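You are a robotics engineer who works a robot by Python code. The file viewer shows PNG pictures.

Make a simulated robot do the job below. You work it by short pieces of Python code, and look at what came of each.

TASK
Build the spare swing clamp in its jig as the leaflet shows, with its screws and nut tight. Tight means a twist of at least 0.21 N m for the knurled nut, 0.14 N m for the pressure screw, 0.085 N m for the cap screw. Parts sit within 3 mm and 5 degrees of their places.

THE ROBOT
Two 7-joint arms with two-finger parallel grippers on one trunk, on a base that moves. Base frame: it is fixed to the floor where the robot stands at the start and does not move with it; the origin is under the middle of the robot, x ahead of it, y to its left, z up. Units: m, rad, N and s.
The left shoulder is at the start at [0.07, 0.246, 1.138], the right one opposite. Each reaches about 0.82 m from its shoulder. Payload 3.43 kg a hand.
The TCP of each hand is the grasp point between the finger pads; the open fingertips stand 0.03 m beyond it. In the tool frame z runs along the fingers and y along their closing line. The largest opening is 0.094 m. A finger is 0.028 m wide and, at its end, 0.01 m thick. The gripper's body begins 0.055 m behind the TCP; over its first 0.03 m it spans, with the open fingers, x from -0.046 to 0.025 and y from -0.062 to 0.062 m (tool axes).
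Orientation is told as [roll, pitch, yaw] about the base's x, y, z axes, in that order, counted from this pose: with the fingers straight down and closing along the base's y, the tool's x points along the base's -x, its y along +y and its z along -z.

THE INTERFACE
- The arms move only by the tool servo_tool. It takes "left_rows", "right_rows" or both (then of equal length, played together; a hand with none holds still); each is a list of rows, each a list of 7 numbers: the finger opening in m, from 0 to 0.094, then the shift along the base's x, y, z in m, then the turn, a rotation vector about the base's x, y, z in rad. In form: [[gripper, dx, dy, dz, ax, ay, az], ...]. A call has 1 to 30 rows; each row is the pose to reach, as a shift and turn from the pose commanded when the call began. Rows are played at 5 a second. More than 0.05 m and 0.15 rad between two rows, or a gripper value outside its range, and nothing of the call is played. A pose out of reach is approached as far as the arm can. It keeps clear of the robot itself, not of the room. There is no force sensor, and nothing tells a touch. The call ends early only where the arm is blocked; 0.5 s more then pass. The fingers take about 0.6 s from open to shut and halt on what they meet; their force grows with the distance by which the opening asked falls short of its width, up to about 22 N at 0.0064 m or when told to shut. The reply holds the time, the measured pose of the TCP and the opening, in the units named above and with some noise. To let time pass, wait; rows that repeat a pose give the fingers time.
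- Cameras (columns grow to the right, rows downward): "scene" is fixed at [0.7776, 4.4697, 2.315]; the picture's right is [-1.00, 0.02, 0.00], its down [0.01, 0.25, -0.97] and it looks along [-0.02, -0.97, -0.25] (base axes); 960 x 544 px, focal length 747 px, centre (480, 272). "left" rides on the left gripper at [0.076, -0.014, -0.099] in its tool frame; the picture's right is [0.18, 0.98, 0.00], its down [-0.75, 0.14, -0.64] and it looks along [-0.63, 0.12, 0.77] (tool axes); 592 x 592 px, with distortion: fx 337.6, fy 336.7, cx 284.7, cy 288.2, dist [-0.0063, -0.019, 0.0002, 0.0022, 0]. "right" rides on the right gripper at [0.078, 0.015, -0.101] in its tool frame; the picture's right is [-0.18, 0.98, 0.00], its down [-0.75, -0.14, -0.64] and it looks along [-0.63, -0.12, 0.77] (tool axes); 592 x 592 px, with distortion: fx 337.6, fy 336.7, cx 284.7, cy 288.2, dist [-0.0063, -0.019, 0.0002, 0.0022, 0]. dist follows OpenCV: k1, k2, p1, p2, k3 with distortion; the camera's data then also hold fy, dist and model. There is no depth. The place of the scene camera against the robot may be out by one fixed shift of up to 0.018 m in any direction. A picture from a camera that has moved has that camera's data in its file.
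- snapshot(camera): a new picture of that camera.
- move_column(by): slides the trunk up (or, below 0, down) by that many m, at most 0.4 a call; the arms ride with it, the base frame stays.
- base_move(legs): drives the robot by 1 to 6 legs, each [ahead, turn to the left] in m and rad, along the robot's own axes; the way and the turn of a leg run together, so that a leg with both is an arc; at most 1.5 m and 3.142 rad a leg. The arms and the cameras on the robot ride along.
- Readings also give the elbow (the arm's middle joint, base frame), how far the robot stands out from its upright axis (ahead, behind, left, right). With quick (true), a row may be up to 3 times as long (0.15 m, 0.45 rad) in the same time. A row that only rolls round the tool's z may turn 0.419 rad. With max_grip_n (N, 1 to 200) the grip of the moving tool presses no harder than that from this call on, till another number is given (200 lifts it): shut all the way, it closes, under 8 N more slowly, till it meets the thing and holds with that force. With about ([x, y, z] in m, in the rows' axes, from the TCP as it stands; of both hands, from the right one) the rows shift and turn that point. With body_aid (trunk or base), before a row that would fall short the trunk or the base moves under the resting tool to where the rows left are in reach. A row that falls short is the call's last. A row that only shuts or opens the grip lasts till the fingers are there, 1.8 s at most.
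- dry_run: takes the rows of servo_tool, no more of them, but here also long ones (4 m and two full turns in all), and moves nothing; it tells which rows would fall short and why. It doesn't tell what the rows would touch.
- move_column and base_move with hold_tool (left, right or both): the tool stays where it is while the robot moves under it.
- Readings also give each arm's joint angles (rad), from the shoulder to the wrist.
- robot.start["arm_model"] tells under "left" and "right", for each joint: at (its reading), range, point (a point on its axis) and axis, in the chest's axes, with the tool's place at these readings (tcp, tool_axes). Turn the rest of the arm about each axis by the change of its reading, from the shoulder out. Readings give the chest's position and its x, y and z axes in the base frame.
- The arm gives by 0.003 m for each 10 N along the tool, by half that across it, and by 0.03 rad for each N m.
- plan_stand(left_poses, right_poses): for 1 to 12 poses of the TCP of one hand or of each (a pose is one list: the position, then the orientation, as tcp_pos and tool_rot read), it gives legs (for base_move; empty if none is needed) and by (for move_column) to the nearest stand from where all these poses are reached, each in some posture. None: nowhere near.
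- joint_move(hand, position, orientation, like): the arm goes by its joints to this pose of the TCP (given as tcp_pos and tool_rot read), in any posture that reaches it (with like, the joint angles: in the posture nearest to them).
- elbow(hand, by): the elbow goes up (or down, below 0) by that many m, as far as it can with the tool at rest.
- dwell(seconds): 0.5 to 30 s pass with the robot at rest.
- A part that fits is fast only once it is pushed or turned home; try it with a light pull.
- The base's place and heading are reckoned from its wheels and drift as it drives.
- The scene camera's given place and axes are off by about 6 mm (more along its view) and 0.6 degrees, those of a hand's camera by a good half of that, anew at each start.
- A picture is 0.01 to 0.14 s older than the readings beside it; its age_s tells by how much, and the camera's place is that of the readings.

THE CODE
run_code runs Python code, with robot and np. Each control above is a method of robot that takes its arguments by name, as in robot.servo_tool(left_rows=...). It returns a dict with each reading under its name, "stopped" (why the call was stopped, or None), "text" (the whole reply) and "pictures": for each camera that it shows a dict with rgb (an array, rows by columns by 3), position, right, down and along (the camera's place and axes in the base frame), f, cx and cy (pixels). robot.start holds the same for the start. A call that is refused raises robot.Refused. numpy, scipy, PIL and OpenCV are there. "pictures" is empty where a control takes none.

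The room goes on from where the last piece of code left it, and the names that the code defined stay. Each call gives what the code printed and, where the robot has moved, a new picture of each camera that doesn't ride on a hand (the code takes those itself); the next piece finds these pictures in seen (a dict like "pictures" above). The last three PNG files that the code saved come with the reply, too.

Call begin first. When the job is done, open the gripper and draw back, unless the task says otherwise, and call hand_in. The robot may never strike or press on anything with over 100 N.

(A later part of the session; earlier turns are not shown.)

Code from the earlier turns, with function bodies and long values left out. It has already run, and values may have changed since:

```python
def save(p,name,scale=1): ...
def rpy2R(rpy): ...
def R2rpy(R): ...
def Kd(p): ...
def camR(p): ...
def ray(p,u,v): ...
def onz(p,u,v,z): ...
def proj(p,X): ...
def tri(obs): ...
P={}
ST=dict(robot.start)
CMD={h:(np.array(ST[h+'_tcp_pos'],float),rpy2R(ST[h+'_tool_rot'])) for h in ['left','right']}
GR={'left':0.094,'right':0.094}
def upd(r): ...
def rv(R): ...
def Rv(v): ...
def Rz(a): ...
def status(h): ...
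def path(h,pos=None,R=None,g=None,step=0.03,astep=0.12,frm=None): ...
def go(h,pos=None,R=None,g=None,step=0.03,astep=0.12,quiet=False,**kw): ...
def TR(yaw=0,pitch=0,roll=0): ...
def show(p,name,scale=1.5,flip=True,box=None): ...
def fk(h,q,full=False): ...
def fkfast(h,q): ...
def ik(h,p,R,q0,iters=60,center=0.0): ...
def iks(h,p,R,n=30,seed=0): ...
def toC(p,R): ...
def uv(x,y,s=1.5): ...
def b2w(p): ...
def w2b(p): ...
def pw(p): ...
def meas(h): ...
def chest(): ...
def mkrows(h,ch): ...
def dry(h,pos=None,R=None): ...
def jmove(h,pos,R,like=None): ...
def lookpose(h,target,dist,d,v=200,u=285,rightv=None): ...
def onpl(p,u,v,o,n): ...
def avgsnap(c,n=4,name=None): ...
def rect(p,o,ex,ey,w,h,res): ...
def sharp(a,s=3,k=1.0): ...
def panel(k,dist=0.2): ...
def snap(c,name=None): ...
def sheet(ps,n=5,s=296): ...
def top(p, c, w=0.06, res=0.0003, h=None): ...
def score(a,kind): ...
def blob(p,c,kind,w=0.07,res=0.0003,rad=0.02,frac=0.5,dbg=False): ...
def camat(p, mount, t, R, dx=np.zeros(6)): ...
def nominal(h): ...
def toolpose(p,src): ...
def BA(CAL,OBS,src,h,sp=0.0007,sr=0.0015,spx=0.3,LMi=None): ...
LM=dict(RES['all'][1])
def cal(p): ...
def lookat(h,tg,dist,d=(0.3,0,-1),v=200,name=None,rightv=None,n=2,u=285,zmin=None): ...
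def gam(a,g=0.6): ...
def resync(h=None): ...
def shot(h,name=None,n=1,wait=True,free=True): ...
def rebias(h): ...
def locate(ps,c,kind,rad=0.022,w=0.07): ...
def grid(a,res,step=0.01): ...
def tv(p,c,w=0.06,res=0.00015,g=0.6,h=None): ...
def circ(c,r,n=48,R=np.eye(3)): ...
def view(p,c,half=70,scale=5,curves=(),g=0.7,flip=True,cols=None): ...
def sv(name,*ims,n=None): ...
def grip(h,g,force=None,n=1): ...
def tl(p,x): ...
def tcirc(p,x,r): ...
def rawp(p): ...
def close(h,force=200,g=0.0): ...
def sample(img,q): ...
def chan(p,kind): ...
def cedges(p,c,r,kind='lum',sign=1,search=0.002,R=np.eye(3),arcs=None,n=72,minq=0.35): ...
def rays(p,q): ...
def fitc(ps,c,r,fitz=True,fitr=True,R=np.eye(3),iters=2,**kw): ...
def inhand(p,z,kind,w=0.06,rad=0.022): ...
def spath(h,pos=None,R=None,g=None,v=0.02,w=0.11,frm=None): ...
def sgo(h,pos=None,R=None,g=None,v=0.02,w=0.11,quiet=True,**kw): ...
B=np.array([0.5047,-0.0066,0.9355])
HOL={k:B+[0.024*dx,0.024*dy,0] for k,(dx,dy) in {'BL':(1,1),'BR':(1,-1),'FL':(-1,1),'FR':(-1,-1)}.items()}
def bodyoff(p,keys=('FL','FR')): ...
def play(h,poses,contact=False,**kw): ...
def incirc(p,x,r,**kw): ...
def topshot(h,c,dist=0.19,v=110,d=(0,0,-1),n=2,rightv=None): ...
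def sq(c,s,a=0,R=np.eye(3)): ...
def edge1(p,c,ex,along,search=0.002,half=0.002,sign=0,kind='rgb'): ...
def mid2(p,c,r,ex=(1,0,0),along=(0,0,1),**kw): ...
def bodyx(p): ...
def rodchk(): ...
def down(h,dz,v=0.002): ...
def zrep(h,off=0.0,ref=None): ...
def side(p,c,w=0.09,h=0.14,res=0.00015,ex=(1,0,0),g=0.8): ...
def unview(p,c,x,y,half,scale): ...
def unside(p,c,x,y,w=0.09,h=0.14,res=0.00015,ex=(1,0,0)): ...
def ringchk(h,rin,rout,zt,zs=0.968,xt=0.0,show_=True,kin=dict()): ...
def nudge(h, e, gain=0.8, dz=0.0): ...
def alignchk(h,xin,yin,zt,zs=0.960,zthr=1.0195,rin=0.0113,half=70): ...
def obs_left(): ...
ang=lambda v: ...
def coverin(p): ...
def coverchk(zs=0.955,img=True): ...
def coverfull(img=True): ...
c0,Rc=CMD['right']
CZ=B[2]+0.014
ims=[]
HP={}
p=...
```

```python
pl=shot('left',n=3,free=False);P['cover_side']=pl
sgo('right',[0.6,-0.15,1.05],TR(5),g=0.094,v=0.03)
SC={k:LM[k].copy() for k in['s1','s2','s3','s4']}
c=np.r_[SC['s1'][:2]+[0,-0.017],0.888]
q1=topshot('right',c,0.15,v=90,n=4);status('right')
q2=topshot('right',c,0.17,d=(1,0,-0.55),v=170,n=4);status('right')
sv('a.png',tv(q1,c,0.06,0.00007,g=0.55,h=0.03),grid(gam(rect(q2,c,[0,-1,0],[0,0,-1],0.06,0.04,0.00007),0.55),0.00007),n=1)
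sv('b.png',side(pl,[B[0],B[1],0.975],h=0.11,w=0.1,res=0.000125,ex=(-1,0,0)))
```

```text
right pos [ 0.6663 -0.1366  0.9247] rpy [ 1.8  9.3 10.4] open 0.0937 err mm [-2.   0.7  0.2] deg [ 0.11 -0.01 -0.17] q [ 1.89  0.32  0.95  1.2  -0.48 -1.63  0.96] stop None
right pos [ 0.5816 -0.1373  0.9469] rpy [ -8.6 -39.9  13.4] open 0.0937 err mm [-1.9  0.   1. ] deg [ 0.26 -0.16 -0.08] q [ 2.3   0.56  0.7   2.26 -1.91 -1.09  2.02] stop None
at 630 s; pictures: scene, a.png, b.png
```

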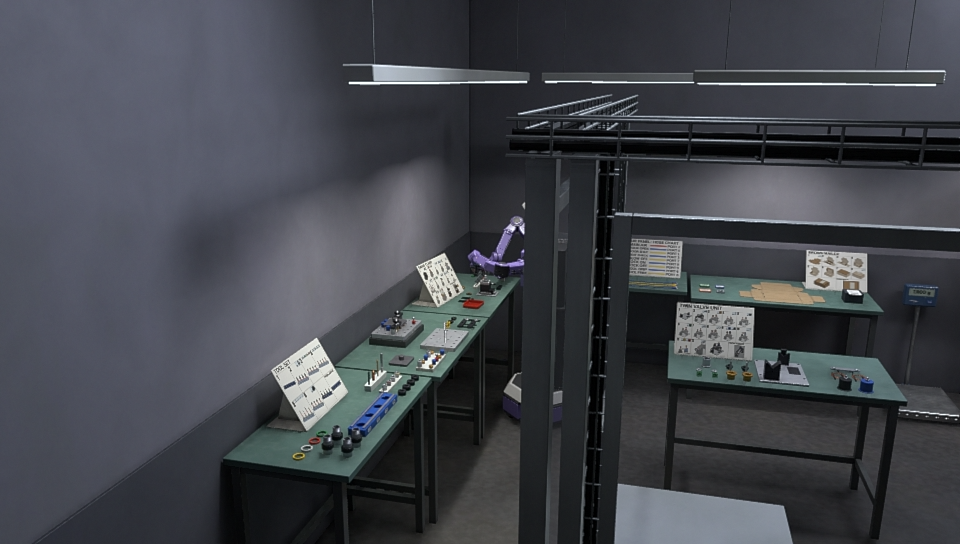

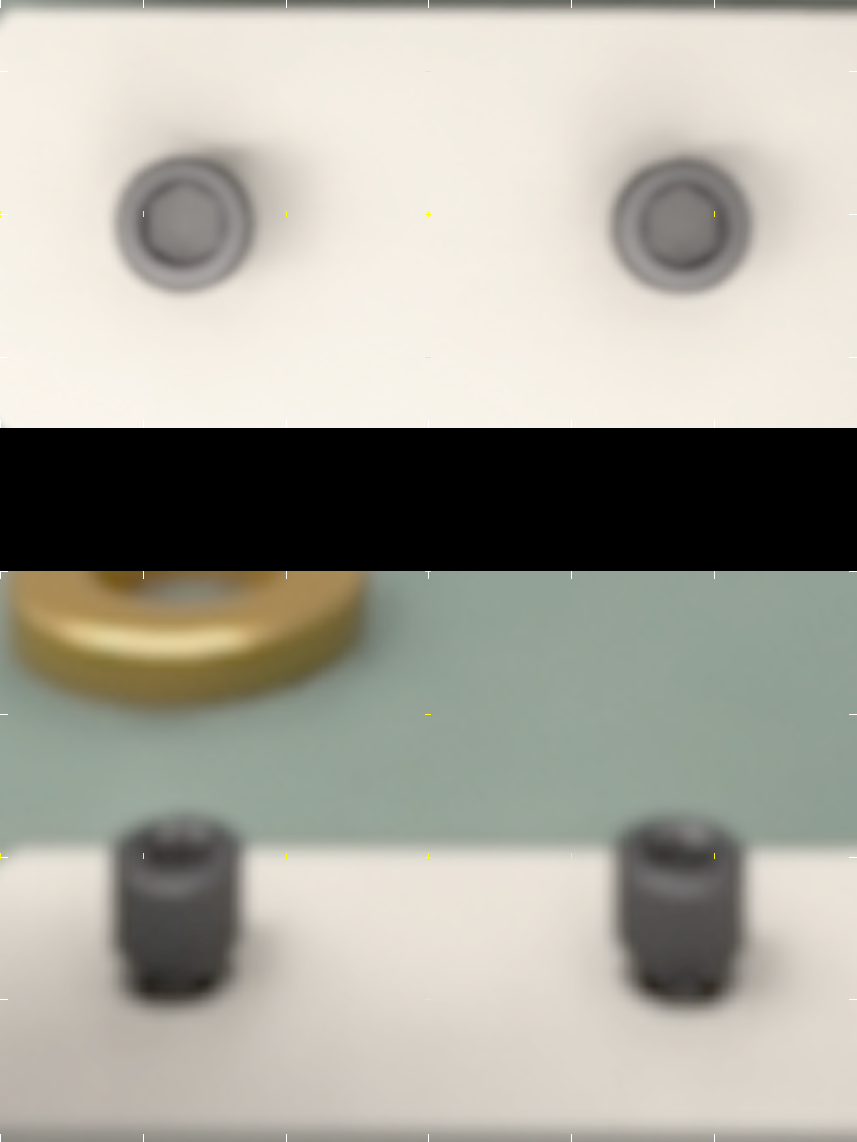

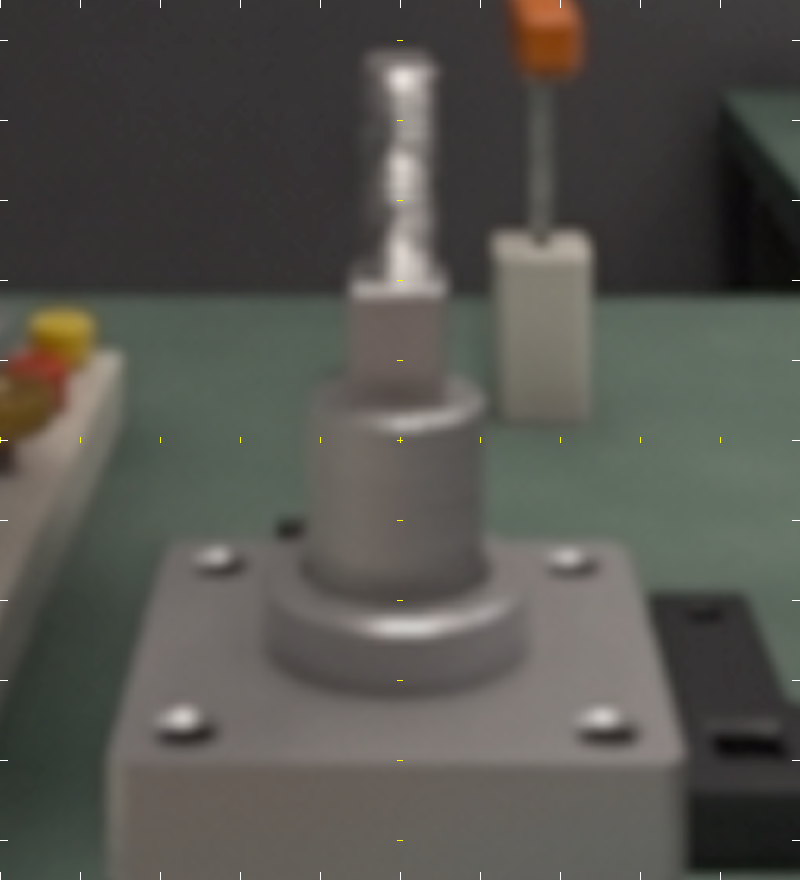

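```python
t,R=lookpose('left',B+[0,0,0.03],0.31,(0.0,-1,-0.33),v=170,rightv=(1,0,0));print(t,dry('left',t,R));OBSL_=(t,R)
sgo('left',t,R)
sgo('right',[0.6,-0.135,0.97],TR(0),g=0.022);rebias('right')
for k in['s1','s2']: print(k,fitc(q1,np.r_[SC[k][:2],0.888],0.005,sign=1,fitz=False))
sgo('right',[0.6040,-0.1180,0.935],TR(0),v=0.01);p=shot('right',n=3)
f=fitc([q1,p],[0.604,-0.118,0.888],0.005,sign=1,arcs=[(-70,70)]);print(f)
sv('a.png',view(p,f[0],50,8,[circ(f[0],0.005,24),circ(f[0]-[0,0,0.006],0.005,24)]))
```

```text
[0.5075 0.1514 1.0632] every row is in reach
rebias right [-0.6  0.3  0.1 -2.3  1.3 -0.1] 12 [0.7 0.5 0.6 1.7 2.7 1.8]
s1 (array([ 0.6039, -0.1178,  0.888 ]), np.float64(0.004946938846431807), 0.033, 72)
s2 (array([ 0.6038, -0.1525,  0.888 ]), np.float64(0.004933406085804853), 0.035, 72)
(array([ 0.6044, -0.1179,  0.8869]), np.float64(0.004527148547752266), 0.073, 58)
at 636 s; pictures: scene, a.png
```

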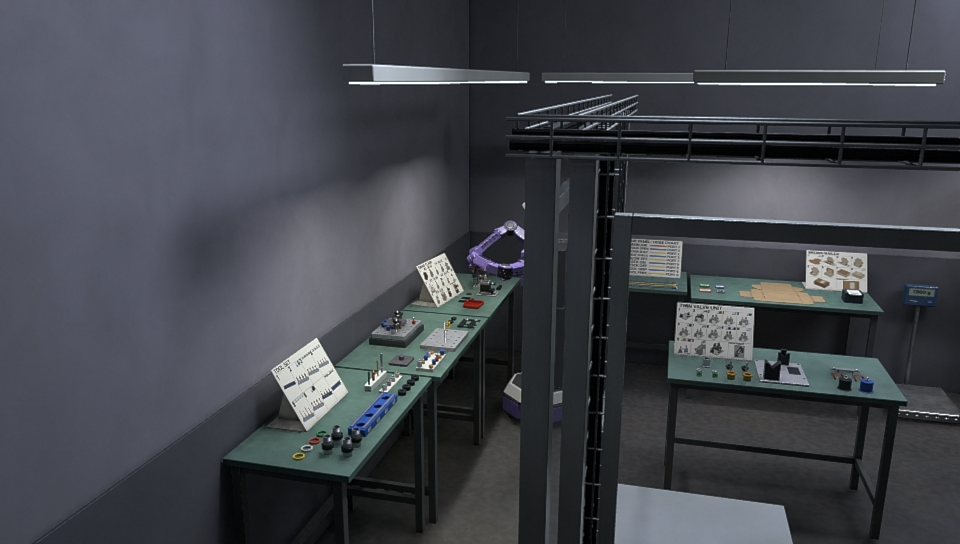

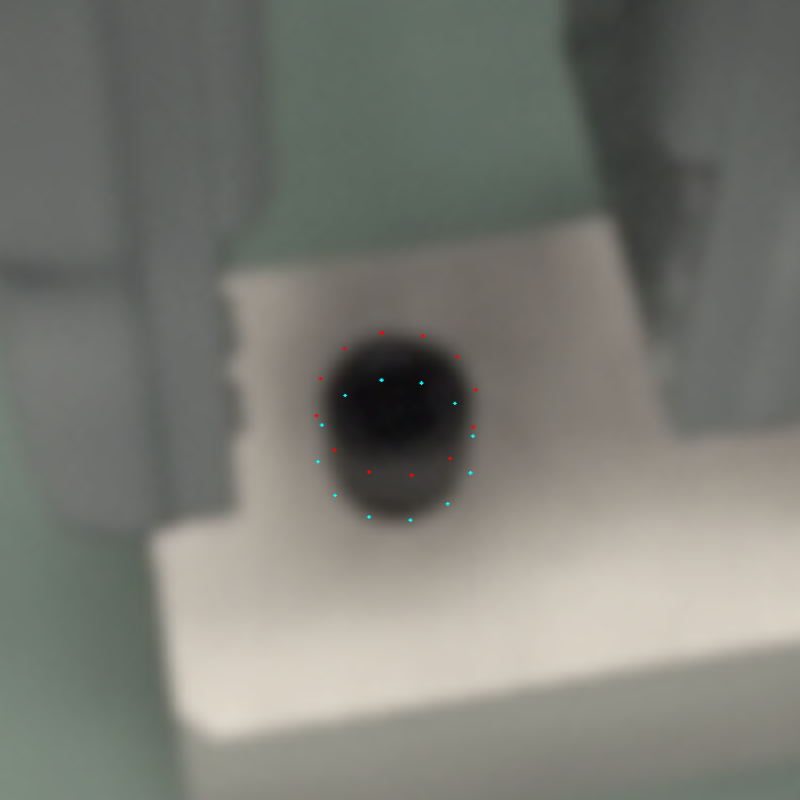

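```python
SC={'s1':np.array([0.6042,-0.1179]),'s2':np.array([0.6040,-0.1528]),'s3':np.array([0.6038,-0.1878]),'s4':np.array([0.6036,-0.2228])}
sgo('right',np.r_[SC['s1'],0.9133],v=0.006)
grip('right',0.014);print(close('right'))
sgo('right',np.r_[SC['s1'],0.945],v=0.004);p=shot('right',n=3);print(ST['right_opening'])
a=view(p,tl(p,[0,0,0.035]),50,8,[tcirc(p,[0,0,0.0255],0.005),tcirc(p,[0,0,0.0515],0.003)])
assert ST['right_opening']>0.007
sgo('right',np.r_[SC['s1'],1.03],v=0.015)
sgo('right',[HOL['FR'][0]-0.0,HOL['FR'][1]-0.03,1.03],TR(45),v=0.02)
sgo('right',np.r_[HOL['FR'][:2],CZ+0.0515+0.008],v=0.008)
pr=shot('right',n=3);pl=shot('left',n=3,wait=False,free=False)
c=np.r_[HOL['FR'][:2],CZ]
sv('a.png',a,view(pr,tl(pr,[0,0,0.045]),50,8,[circ(c,0.0037,24),tcirc(pr,[0,0,0.0515],0.003)]))
sv('b.png',side(pl,c+[0,0,0.02],h=0.07,w=0.07,res=0.0001,ex=(-1,0,0),g=0.6));print(pr['tool'][0]-c)
```

```text
0.0086
0.0086
[ 0.0003 -0.0003  0.0588]
at 650 s; pictures: scene, a.png, b.png
```

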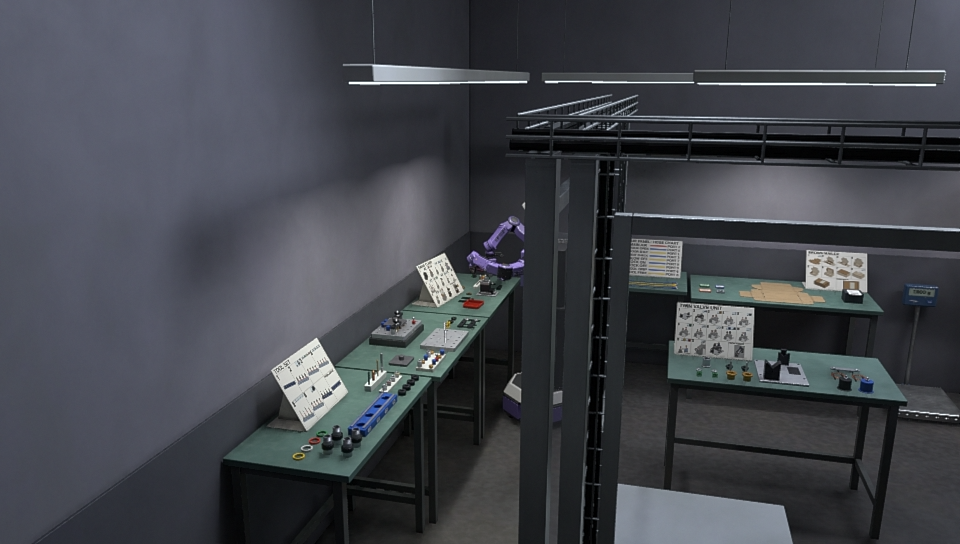

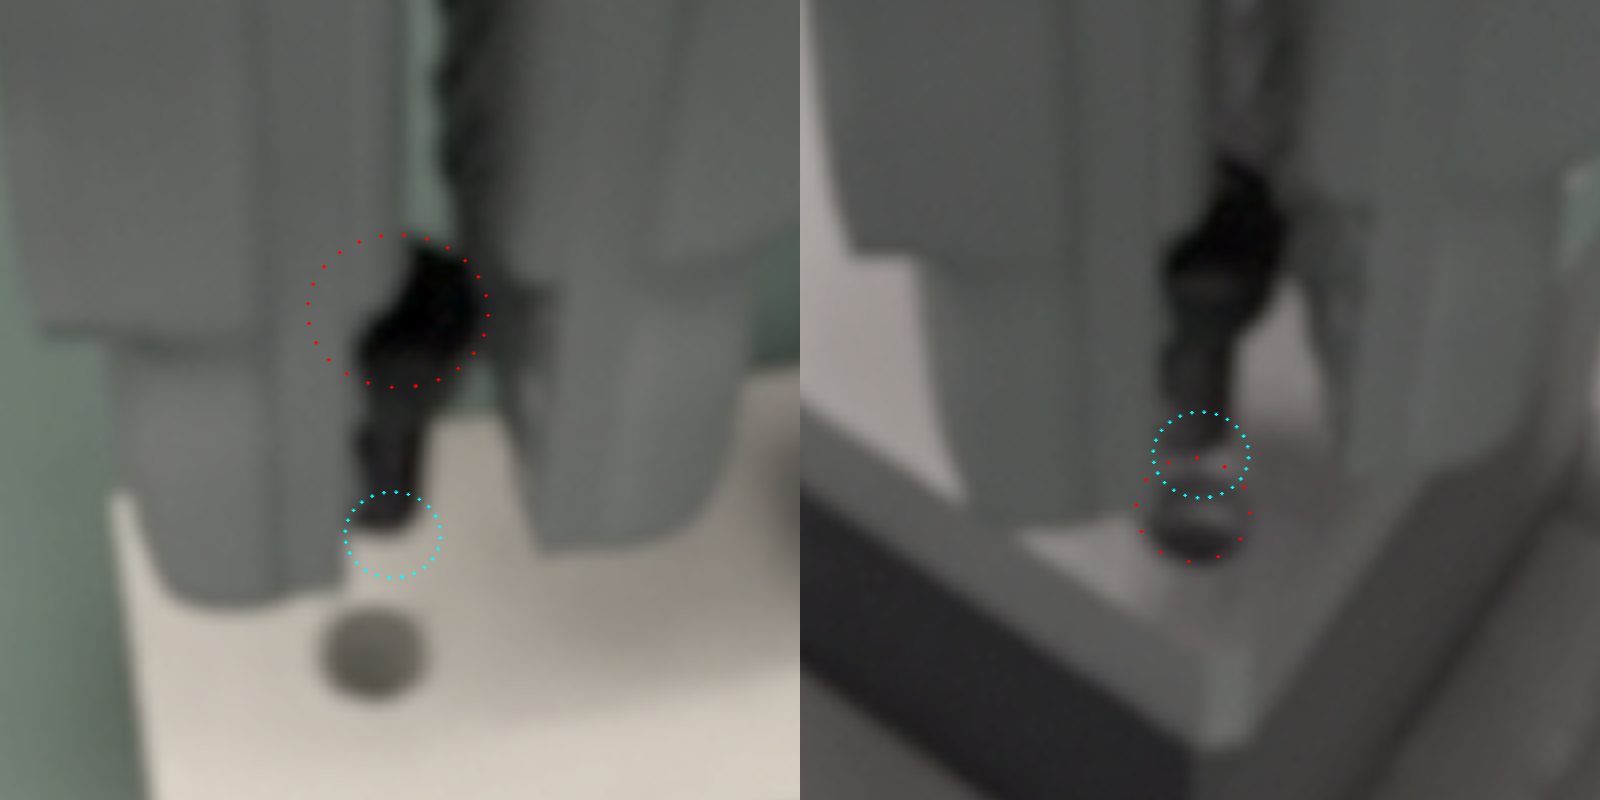

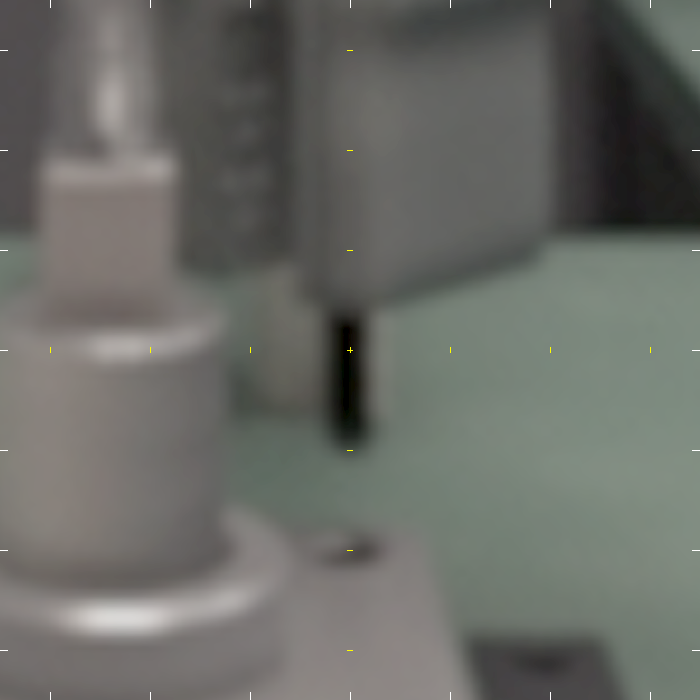

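```python
sgo('right',np.r_[HOL['FR'][:2],CZ+0.0485+0.003],TR(62),v=0.004)
pr=shot('right',n=2);a=view(pr,tl(pr,[0,0,0.045]),40,8,[circ(c,0.0037,24),tcirc(pr,[0,0,0.0485],0.0025)])
for dz in [0.006,0.006,0.003,0.002,0.0015]:
    down('right',dz);pr=zrep('right',0.0485,CZ)
    if pr['tool'][0][2]-CMD['right'][0][2]>0.0015:break
pl=shot('left',n=2,wait=False,free=False)
sv('a.png',a,view(pr,tl(pr,[0,0,0.035]),40,8),side(pl,c+[0,0,0.015],h=0.064,w=0.05,res=0.0001,ex=(-1,0,0),g=0.6))
```

```text
z meas -2.9 cmd -3.0 dxy [1.  0.5] open 0.0086
z meas -9.8 cmd -9.0 dxy [0.2 1. ] open 0.0086
z meas -11.0 cmd -12.0 dxy [0.5 0.4] open 0.0086
z meas -13.7 cmd -14.0 dxy [0.5 0.2] open 0.0085
z meas -13.8 cmd -15.5 dxy [0.4 0.2] open 0.0085
at 658 s; pictures: scene, a.png
```

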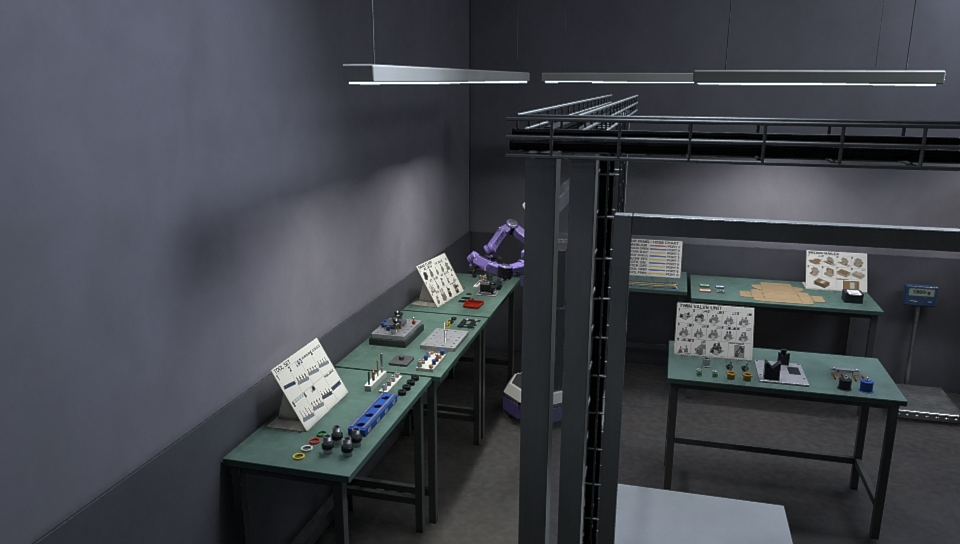

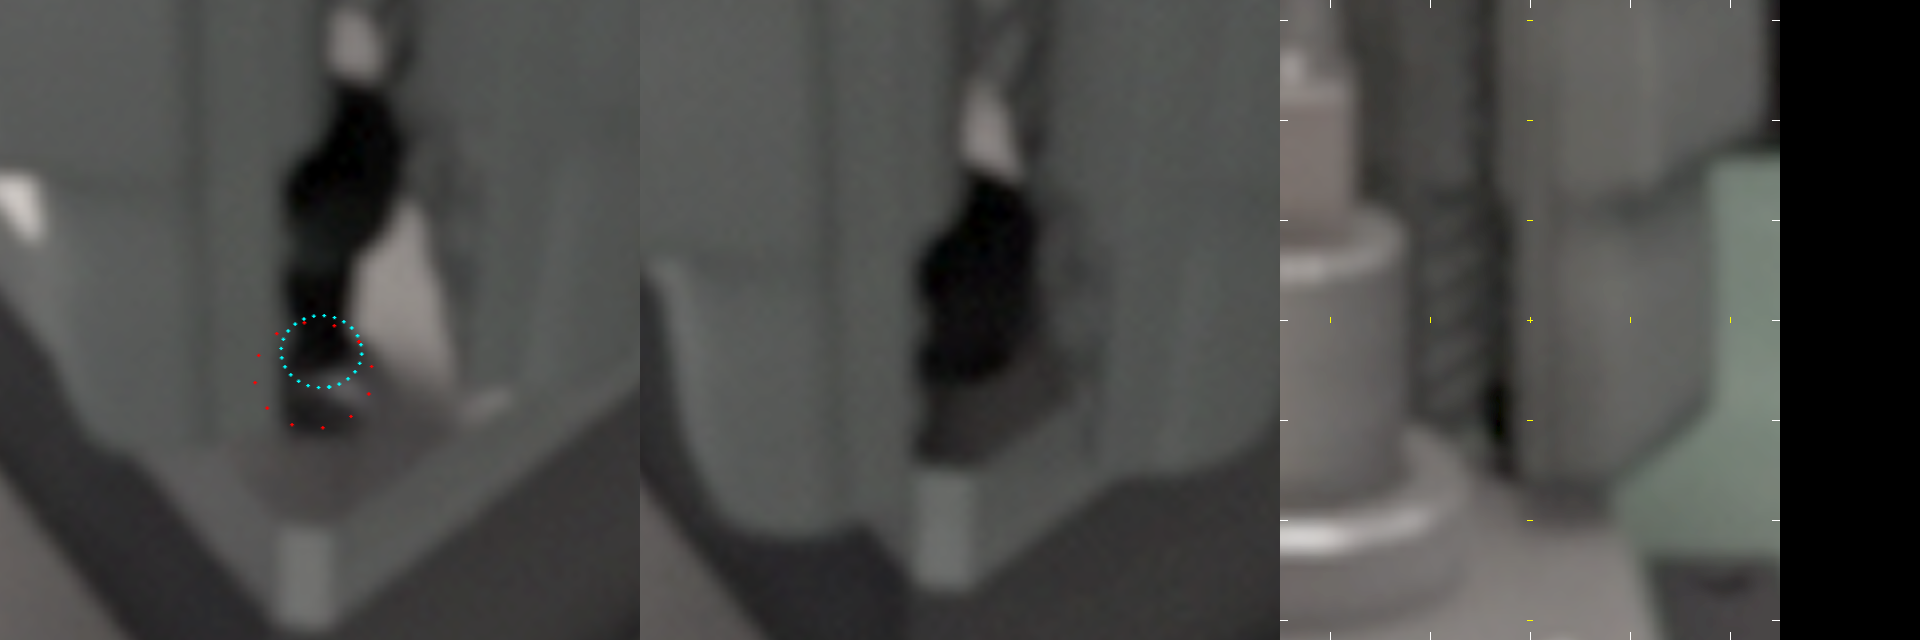

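```python
play('right',path('right',CMD['right'][0]+[0,0,0.0005],TR(26),astep=0.1),contact=True);pr=zrep('right',0.0485,CZ)
play('right',path('right',CMD['right'][0]+[0,0,0.0007]),contact=True)
grip('right',0.017);upd(robot.dwell(seconds=0.5))
sgo('right',CMD['right'][0]+[0,0,0.03],v=0.008)
pr=shot('right',n=3);
sgo('right',[HOL['FR'][0],HOL['FR'][1]-0.01,1.07],v=0.015)
pl=shot('left',n=3,free=False)
sv('a.png',view(pr,c,40,8,[circ(c,0.0037,24),circ(c+[0,0,0.009],0.0045,24)]),side(pl,c+[0,0,0.005],h=0.04,w=0.04,res=0.0000625,ex=(-1,0,0),g=0.6))
```

```text
z meas -14.1 cmd -15.0 dxy [ 0.5 -0.1] open 0.0085
at 666 s; pictures: scene, a.png
```

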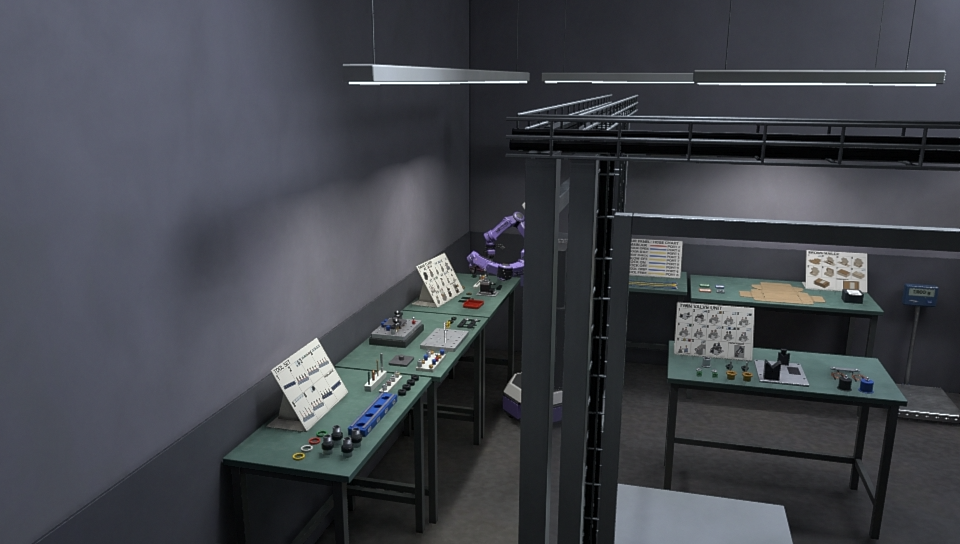

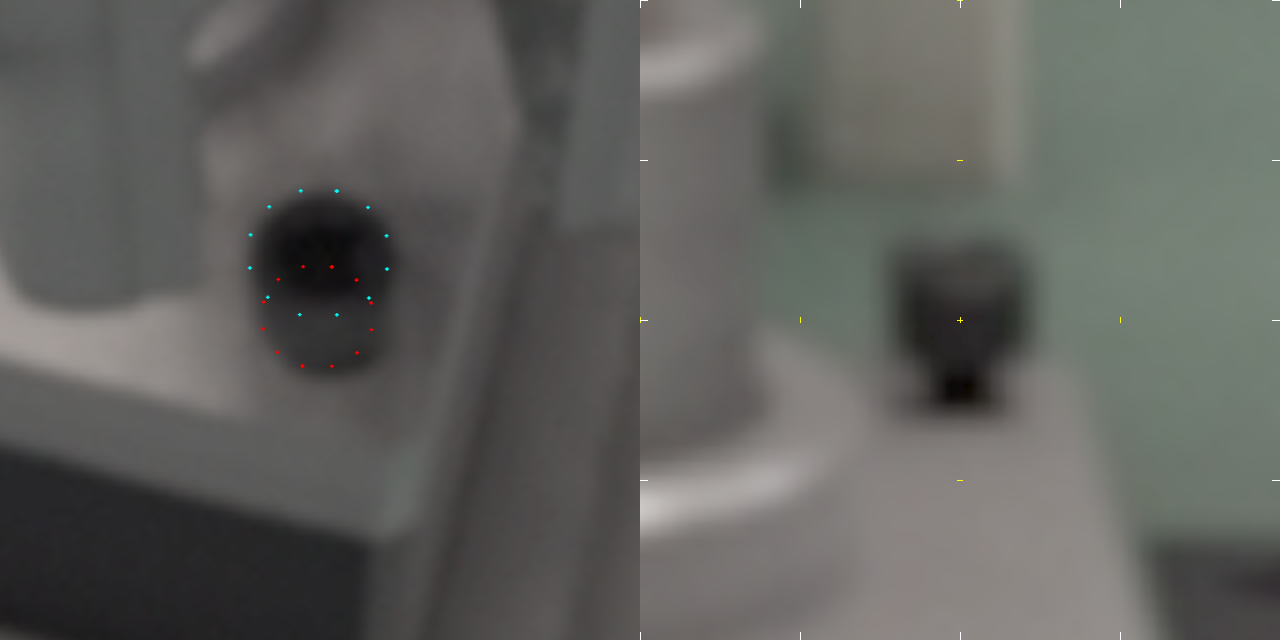

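```python
sgo('left',CMD['left'][0]+[0,0.08,0.01])
def yawof(h): return np.degrees(R2rpy(CMD[h][1])[2])
def turnpath(h,pos,dyaw,w=0.3,v=0.03,g=None,frm=None):
    p0,Rc=frm if frm else CMD[h];pos=p0 if pos is None else np.array(pos,float);g=GR[h] if g is None else g
    n=int(max(2,np.ceil(abs(np.radians(dyaw))/w),np.ceil(np.linalg.norm(pos-p0)/v)))
    return [(g,p0+(pos-p0)*k/n,Rz(np.radians(dyaw)*k/n)@Rc) for k in range(1,n+1)]
def turn(h,dyaw,pos=None,w=0.14,v=0.02,g=None,contact=False):
    pp=turnpath(h,pos,dyaw,w,v,g);m=max(1,min(30,int(3.0/(abs(np.radians(dyaw))/len(pp)+1e-9))))
    for i in range(0,len(pp),m):
        r=play(h,pp[i:i+m],contact=contact)
        if r['stopped'] or 'short' in r['text']:return r
    return r
def setscrew(s,k,yaw):
    c=np.r_[HOL[k][:2],CZ]
    sgo('right',np.r_[SC[s],1.07],v=0.03);assert abs(yawof('right'))<1
    sgo('right',np.r_[SC[s],0.935],TR(0),g=0.022,v=0.025);p=shot('right',n=2)
    o=blob(p,np.r_[SC[s],0.8845],'dark',w=0.03,res=0.0002);print('screw seen',(o[0][:2]-SC[s])*1000)
    sgo('right',np.r_[SC[s],0.9133],v=0.006);grip('right',0.014);print(close('right'))
    sgo('right',np.r_[SC[s],0.945],v=0.004);assert ST['right_opening']>0.007
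    sgo('right',np.r_[SC[s],1.085],v=0.02)
    turn('right',yaw+17,[c[0],c[1]-0.0 if k[1]=='R' else c[1]-0.06,1.085]);sgo('right',[c[0],c[1],1.085]);shot('right');assert ST['right_opening']>0.007
    sgo('right',c+[0,0,0.0485+0.012],v=0.012);p=shot('right',n=2);print('tool-hole',(p['tool'][0]-c)*1000)
    a=view(p,tl(p,[0,0,0.045]),40,8,[circ(c,0.0037,24),tcirc(p,[0,0,0.0485],0.0025)]);status('right')
    return c,a
def insertscrew(c):
    down('right',CMD['right'][0][2]-(CZ+0.0485)+0.003,v=0.002);p=zrep('right',0.0485,CZ)
    if p['tool'][0][2]-CMD['right'][0][2]>0.0016: print('blocked');return None
    down('right',0.008);p=zrep('right',0.0485,CZ)
    if p['tool'][0][2]-CMD['right'][0][2]>0.002: print('blocked');return None
    down('right',0.004,v=0.0015);p=zrep('right',0.0485,CZ)
    turn('right',-36,w=0.1,contact=True);p=zrep('right',0.0485,CZ)
    play('right',path('right',CMD['right'][0]+[0,0,0.0007]),contact=True)
    grip('right',0.017);upd(robot.dwell(seconds=0.5))
    sgo('right',CMD['right'][0]+[0,0,0.03],v=0.008);p=shot('right',n=2)
    sgo('right',np.r_[CMD['right'][0][:2],1.075],v=0.015)
    return view(p,c,40,8,[circ(c,0.0037,24),circ(c+[0,0,0.009],0.0045,24)])
sgo('right',[0.55,-0.1,1.075],TR(0),v=0.03,w=0.14)
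c,a=setscrew('s2','BR',135);sv('a.png',a)
```

```text
screw seen [0.8133 0.2286]
0.0086
tool-hole [ 0.7361  0.1823 60.8086]
right pos [ 0.5297 -0.0311  1.0109] rpy [ -0.1   0.1 151.9] open 0.0086 err mm [ 1.  -0.5  0.9] deg [ 0.02 -0.08 -0.09] q [ 1.77  0.45  1.53  1.82 -0.77 -1.92 -0.68] stop None
at 690 s; pictures: scene, a.png
```

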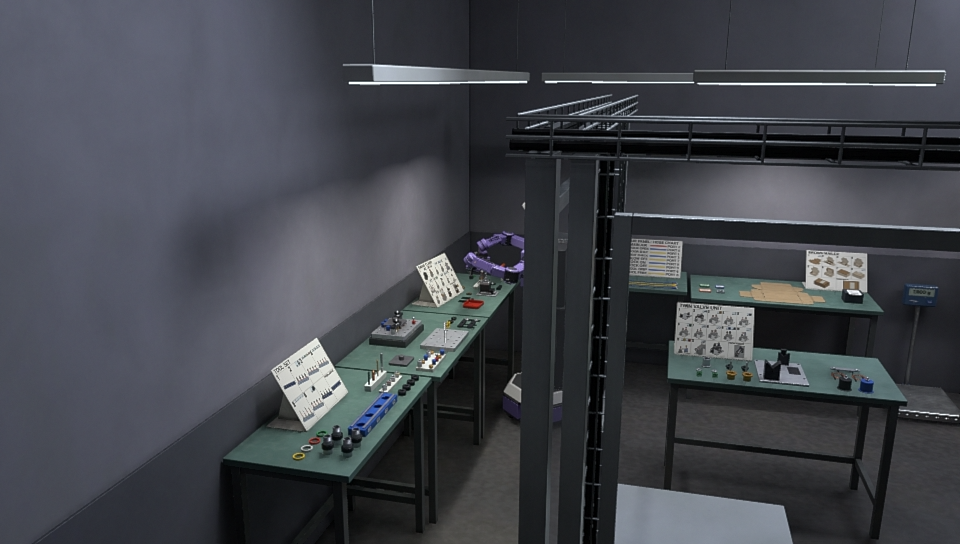

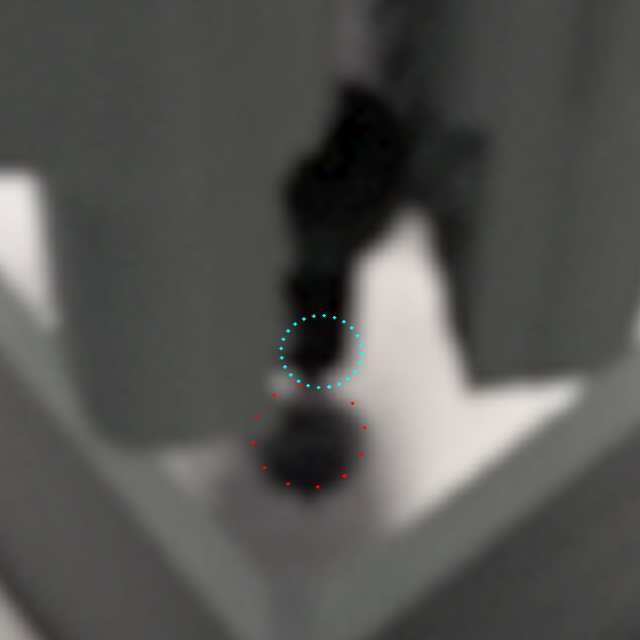

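```python
b=insertscrew(c)
if b is not None:
    turn('right',-yawof('right'),[0.57,-0.12,1.075])
    c,a=setscrew('s3','BL',225);sv('a.png',b,a)
```

```text
z meas -3.4 cmd -3.0 dxy [-0.6  0.2] open 0.0086
z meas -11.0 cmd -11.0 dxy [0.3 0.2] open 0.0086
z meas -15.0 cmd -15.0 dxy [0.6 0.2] open 0.0085
z meas -14.4 cmd -15.0 dxy [0.2 0.2] open 0.0085
screw seen [0.292  0.6539]
0.0086
tool-hole [-0.1486  0.3261 59.8662]
right pos [0.5277 0.0172 1.0089] rpy [   0.    -0.1 -117.9] open 0.0086 err mm [-1.  -0.2 -1.1] deg [-0.05  0.03  0.1 ] q [ 1.42  0.25  1.88  1.7  -0.81 -2.36 -1.94] stop None
at 731 s; pictures: scene, a.png
```

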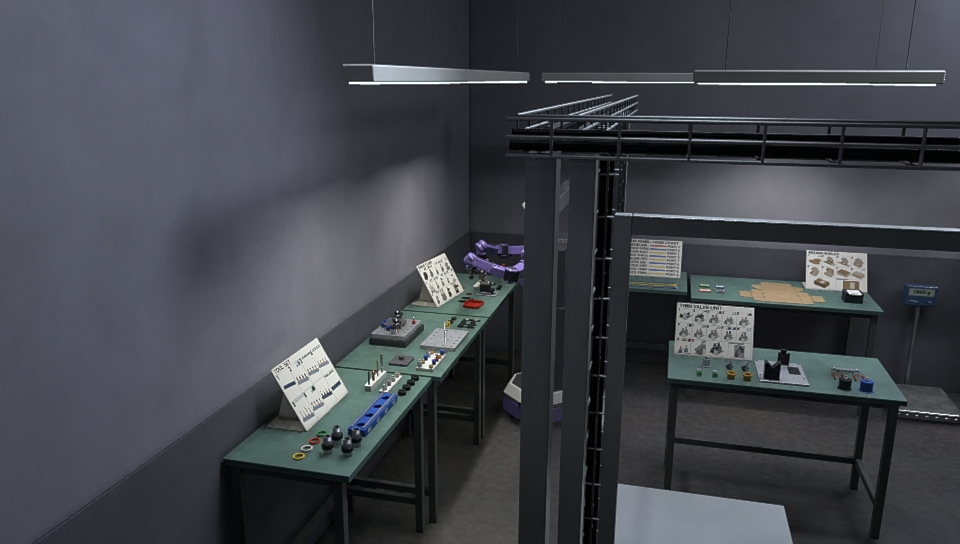

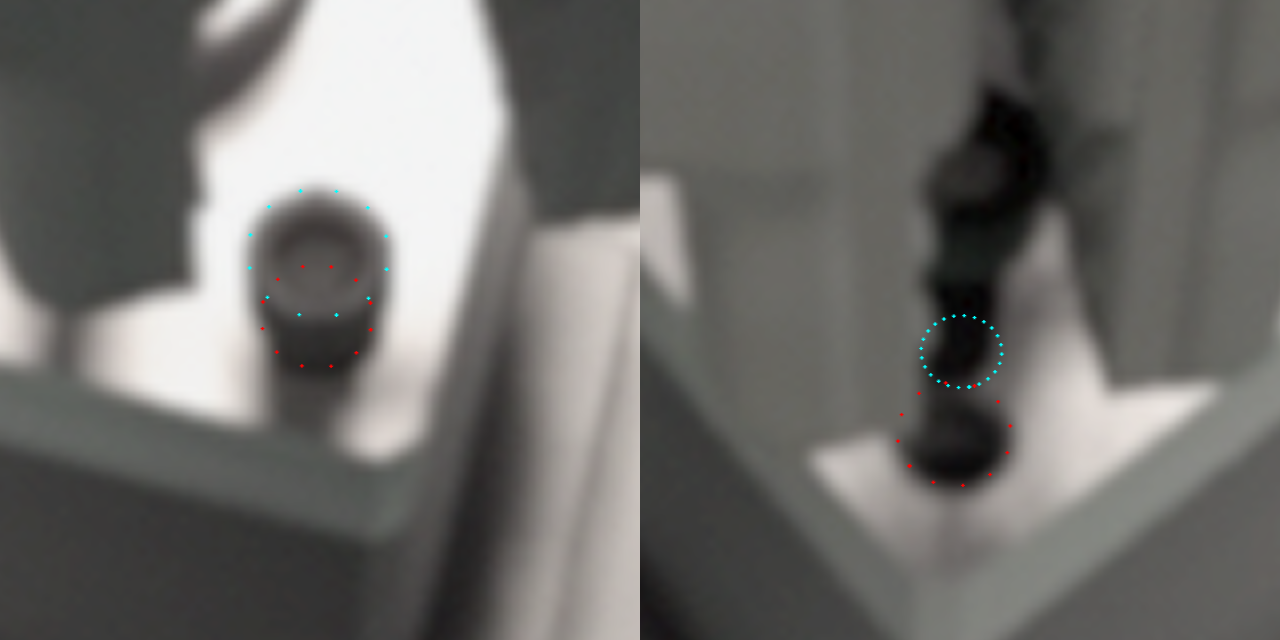

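```python
b=insertscrew(c)
if b is not None:
    turn('right',-206,[0.57,-0.12,1.08]);status('right')
    c,a=setscrew('s4','FL',-45);sv('a.png',b,a)
```

```text
z meas -3.2 cmd -3.0 dxy [ 0.  -0.1] open 0.0086
z meas -11.0 cmd -11.0 dxy [0.1 0.5] open 0.0086
z meas -14.6 cmd -15.0 dxy [-0.5 -1.1] open 0.0085
z meas -14.4 cmd -15.0 dxy [-0.1 -1. ] open 0.0085
right pos [ 0.57   -0.1202  1.0798] rpy [-0.3  0.  -0.1] open 0.0164 err mm [ 0.  -0.2 -0.2] deg [-0.29  0.   -0.1 ] q [ 2.4   0.51  0.95  1.75 -0.41 -1.62  1.41] stop None
screw seen [-0.1013  0.6141]
0.0089
tool-hole [-0.1521 -0.2392 60.1527]
right pos [0.4802 0.0171 1.0101] rpy [ -0.2  -0.1 -27.8] open 0.0089 err mm [-0.5 -0.3  0.1] deg [-0.23  0.06  0.17] q [ 2.45  0.1   0.96  1.87 -0.39 -1.21  2.04] stop None
at 770 s; pictures: scene, a.png
```

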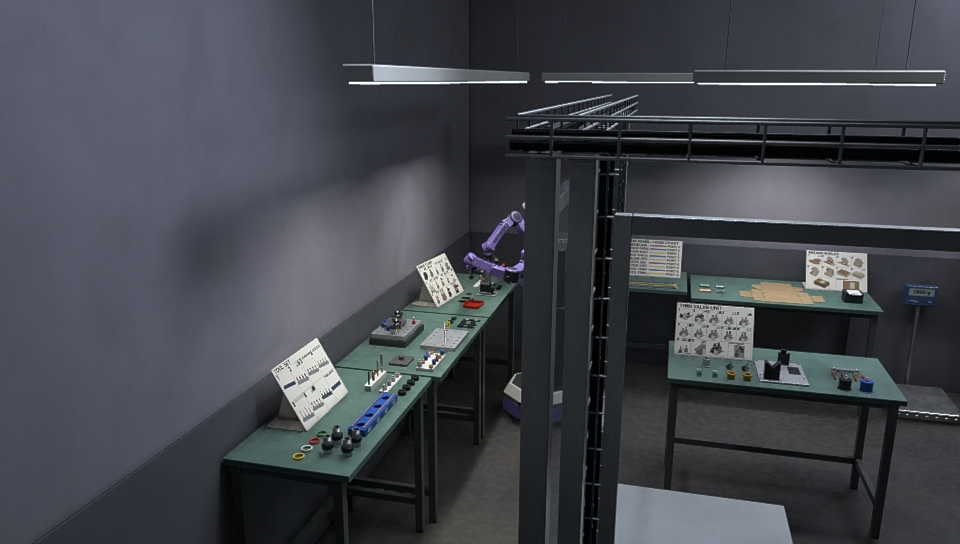

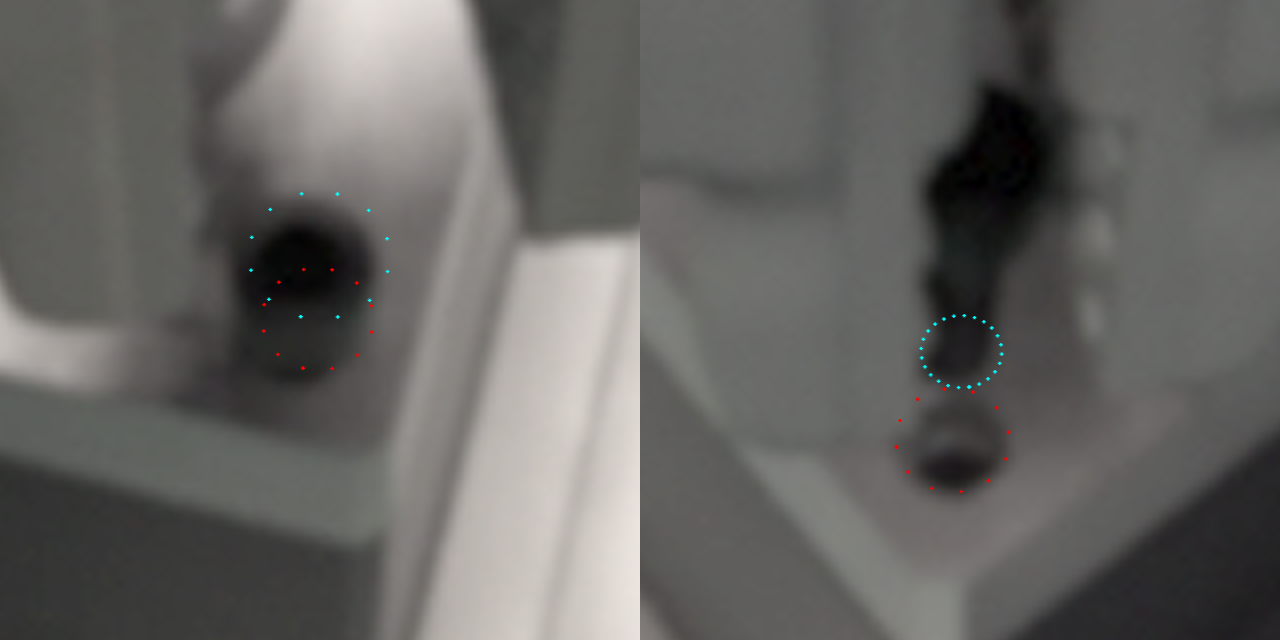

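```python
b=insertscrew(c)
sgo('right',[0.52,-0.01,1.075],TR(0),g=0.094,v=0.03)
def headshots(keys=('FL','BL','BR','FR'),z=None,n=5,dist=0.16):
    out={}
    for k in keys:
        c=np.r_[HOL[k][:2],z or CZ+0.009]
        t,R=lookpose('right',c,dist,(0,0,-1),v=70)
        sgo('right',np.r_[t[:2],max(t[2],CMD['right'][0][2])],R,v=0.02,w=0.12);sgo('right',t,R);out[k]=shot('right',n=n)
    return out
for k in HOL:
    t,R=lookpose('right',np.r_[HOL[k][:2],CZ+0.009],0.16,(0,0,-1),v=70);print(k,t,np.degrees(R2rpy(R)),t+R@[0,0,0.03])
sv('a.png',b)
```

```text
z meas -3.1 cmd -3.0 dxy [0.8 0.2] open 0.0089
z meas -10.3 cmd -11.0 dxy [0.8 0.2] open 0.0089
z meas -13.8 cmd -15.0 dxy [ 0.9 -0.7] open 0.0083
z meas -14.1 cmd -15.0 dxy [ 0.7 -0.6] open 0.0084
BL [0.5972 0.0149 1.0079] [ 1.2134  6.9464 10.5271] [0.5935 0.0148 0.9781]
BR [ 0.5972 -0.0331  1.0079] [ 1.2134  6.9464 10.5271] [ 0.5935 -0.0332  0.9781]
FL [0.5492 0.0149 1.0079] [ 1.2134  6.9464 10.5271] [0.5455 0.0148 0.9781]
FR [ 0.5492 -0.0331  1.0079] [ 1.2134  6.9464 10.5271] [ 0.5455 -0.0332  0.9781]
at 786 s; pictures: scene, a.png
```

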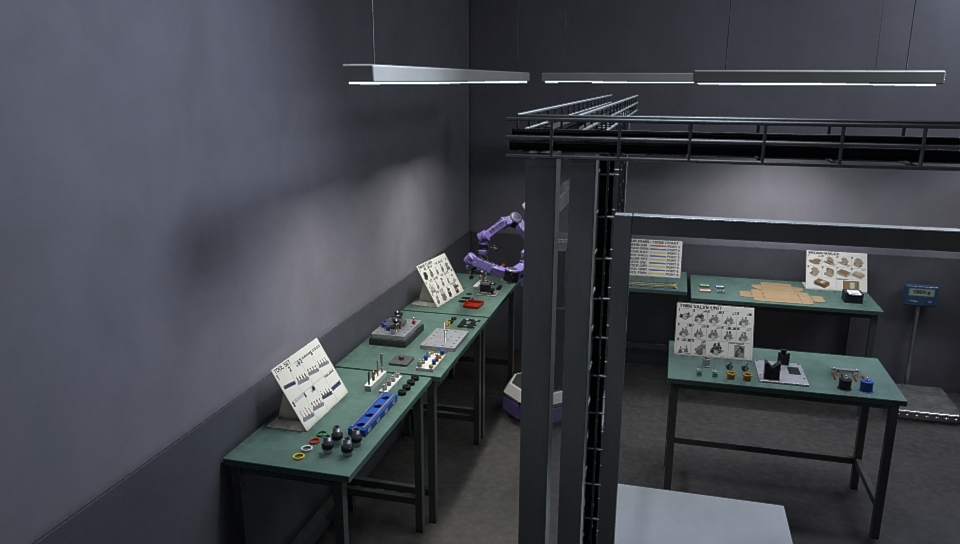

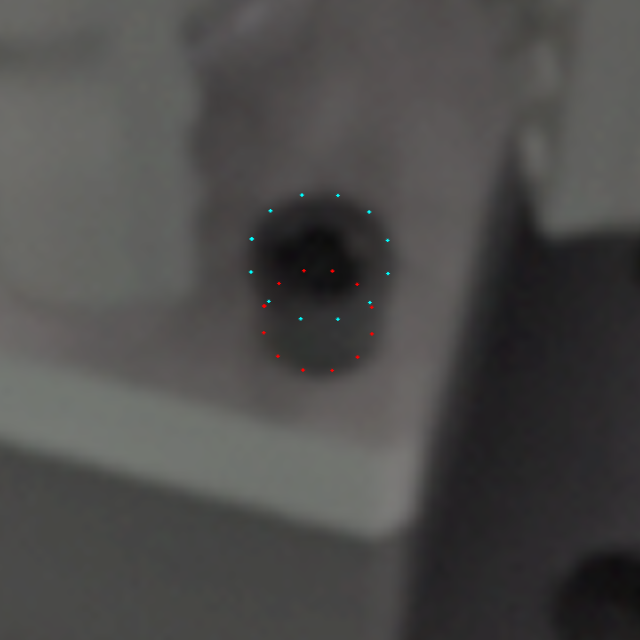

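```python
def headshots(keys=('BL','BR','FR','FL'),z=None,n=5,dist=0.16):
    out={};first=True
    for k in keys:
        c=np.r_[HOL[k][:2],z or CZ+0.009]
        t,R=lookpose('right',c,dist,(0,0,-1),v=70)
        if first: sgo('right',np.r_[t[:2],max(1.07,CMD['right'][0][2])],R,g=0.094,v=0.025,w=0.12);first=False
        sgo('right',t,R);out[k]=shot('right',n=n)
    sgo('right',np.r_[CMD['right'][0][:2]+[0.01,0],1.075])
    return out
def hexfit(p,c,r0=0.0012,r1=0.0036):
    f=fitc(p,c,0.0045,sign=1,fitz=False,search=0.0015);c=f[0]
    th=np.radians(np.arange(0,360,3));rs=np.linspace(r0,r1,25)
    X=c+rs[None,:,None]*np.stack([np.cos(th),np.sin(th),0*th],-1)[:,None,:]
    s=sample(p['rgb'].astype(np.float32).mean(2),proj(p,X.reshape(-1,3)).reshape(len(th),-1,2))
    g=np.gradient(s.mean(0),rs);h=(s*np.exp(-6j*th)[:,None]).mean(0)
    a=-(h*g).sum()/(g*g).sum()*2   # outward displacement of the pattern, 6th harmonic
    return c,f[1],(-np.degrees(np.angle(a))/6)%60,abs(a)*1000
HS=headshots()
ims=[];HEX={}
for k in HS:
    c=np.r_[HOL[k][:2],CZ+0.009];o=hexfit(HS[k],c);HEX[k]=o;print(k,(o[0]-c)*1000,round(o[1]*1000,2),'vertex angle',round(o[2],1),'amp',round(o[3],3))
    a=top(HS[k],o[0],0.014,0.000035).astype(np.float32);ims.append(np.clip((a-30)*2,0,255).astype(np.uint8))
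for s in ['s1','s2']:print(hexfit(q1,np.r_[SC[s],0.888])[1:])
sv('a.png',*ims)
```

```text
BL [ 0.0316 -0.339   0.    ] 4.74 vertex angle 1.8 amp 0.004
BR [-0.2665 -0.0409  0.    ] 4.78 vertex angle 31.3 amp 0.011
FR [-0.23    0.4719  0.    ] 4.74 vertex angle 59.5 amp 0.003
FL [-0.3824 -0.3539  0.    ] 4.75 vertex angle 8.7 amp 0.002
(np.float64(0.004946816655305925), np.float64(5.440247512849496), np.float64(0.012222706849581287))
(np.float64(0.004933744350915967), np.float64(3.640809208904285), np.float64(0.006258749233605747))
at 797 s; pictures: scene, a.png
```

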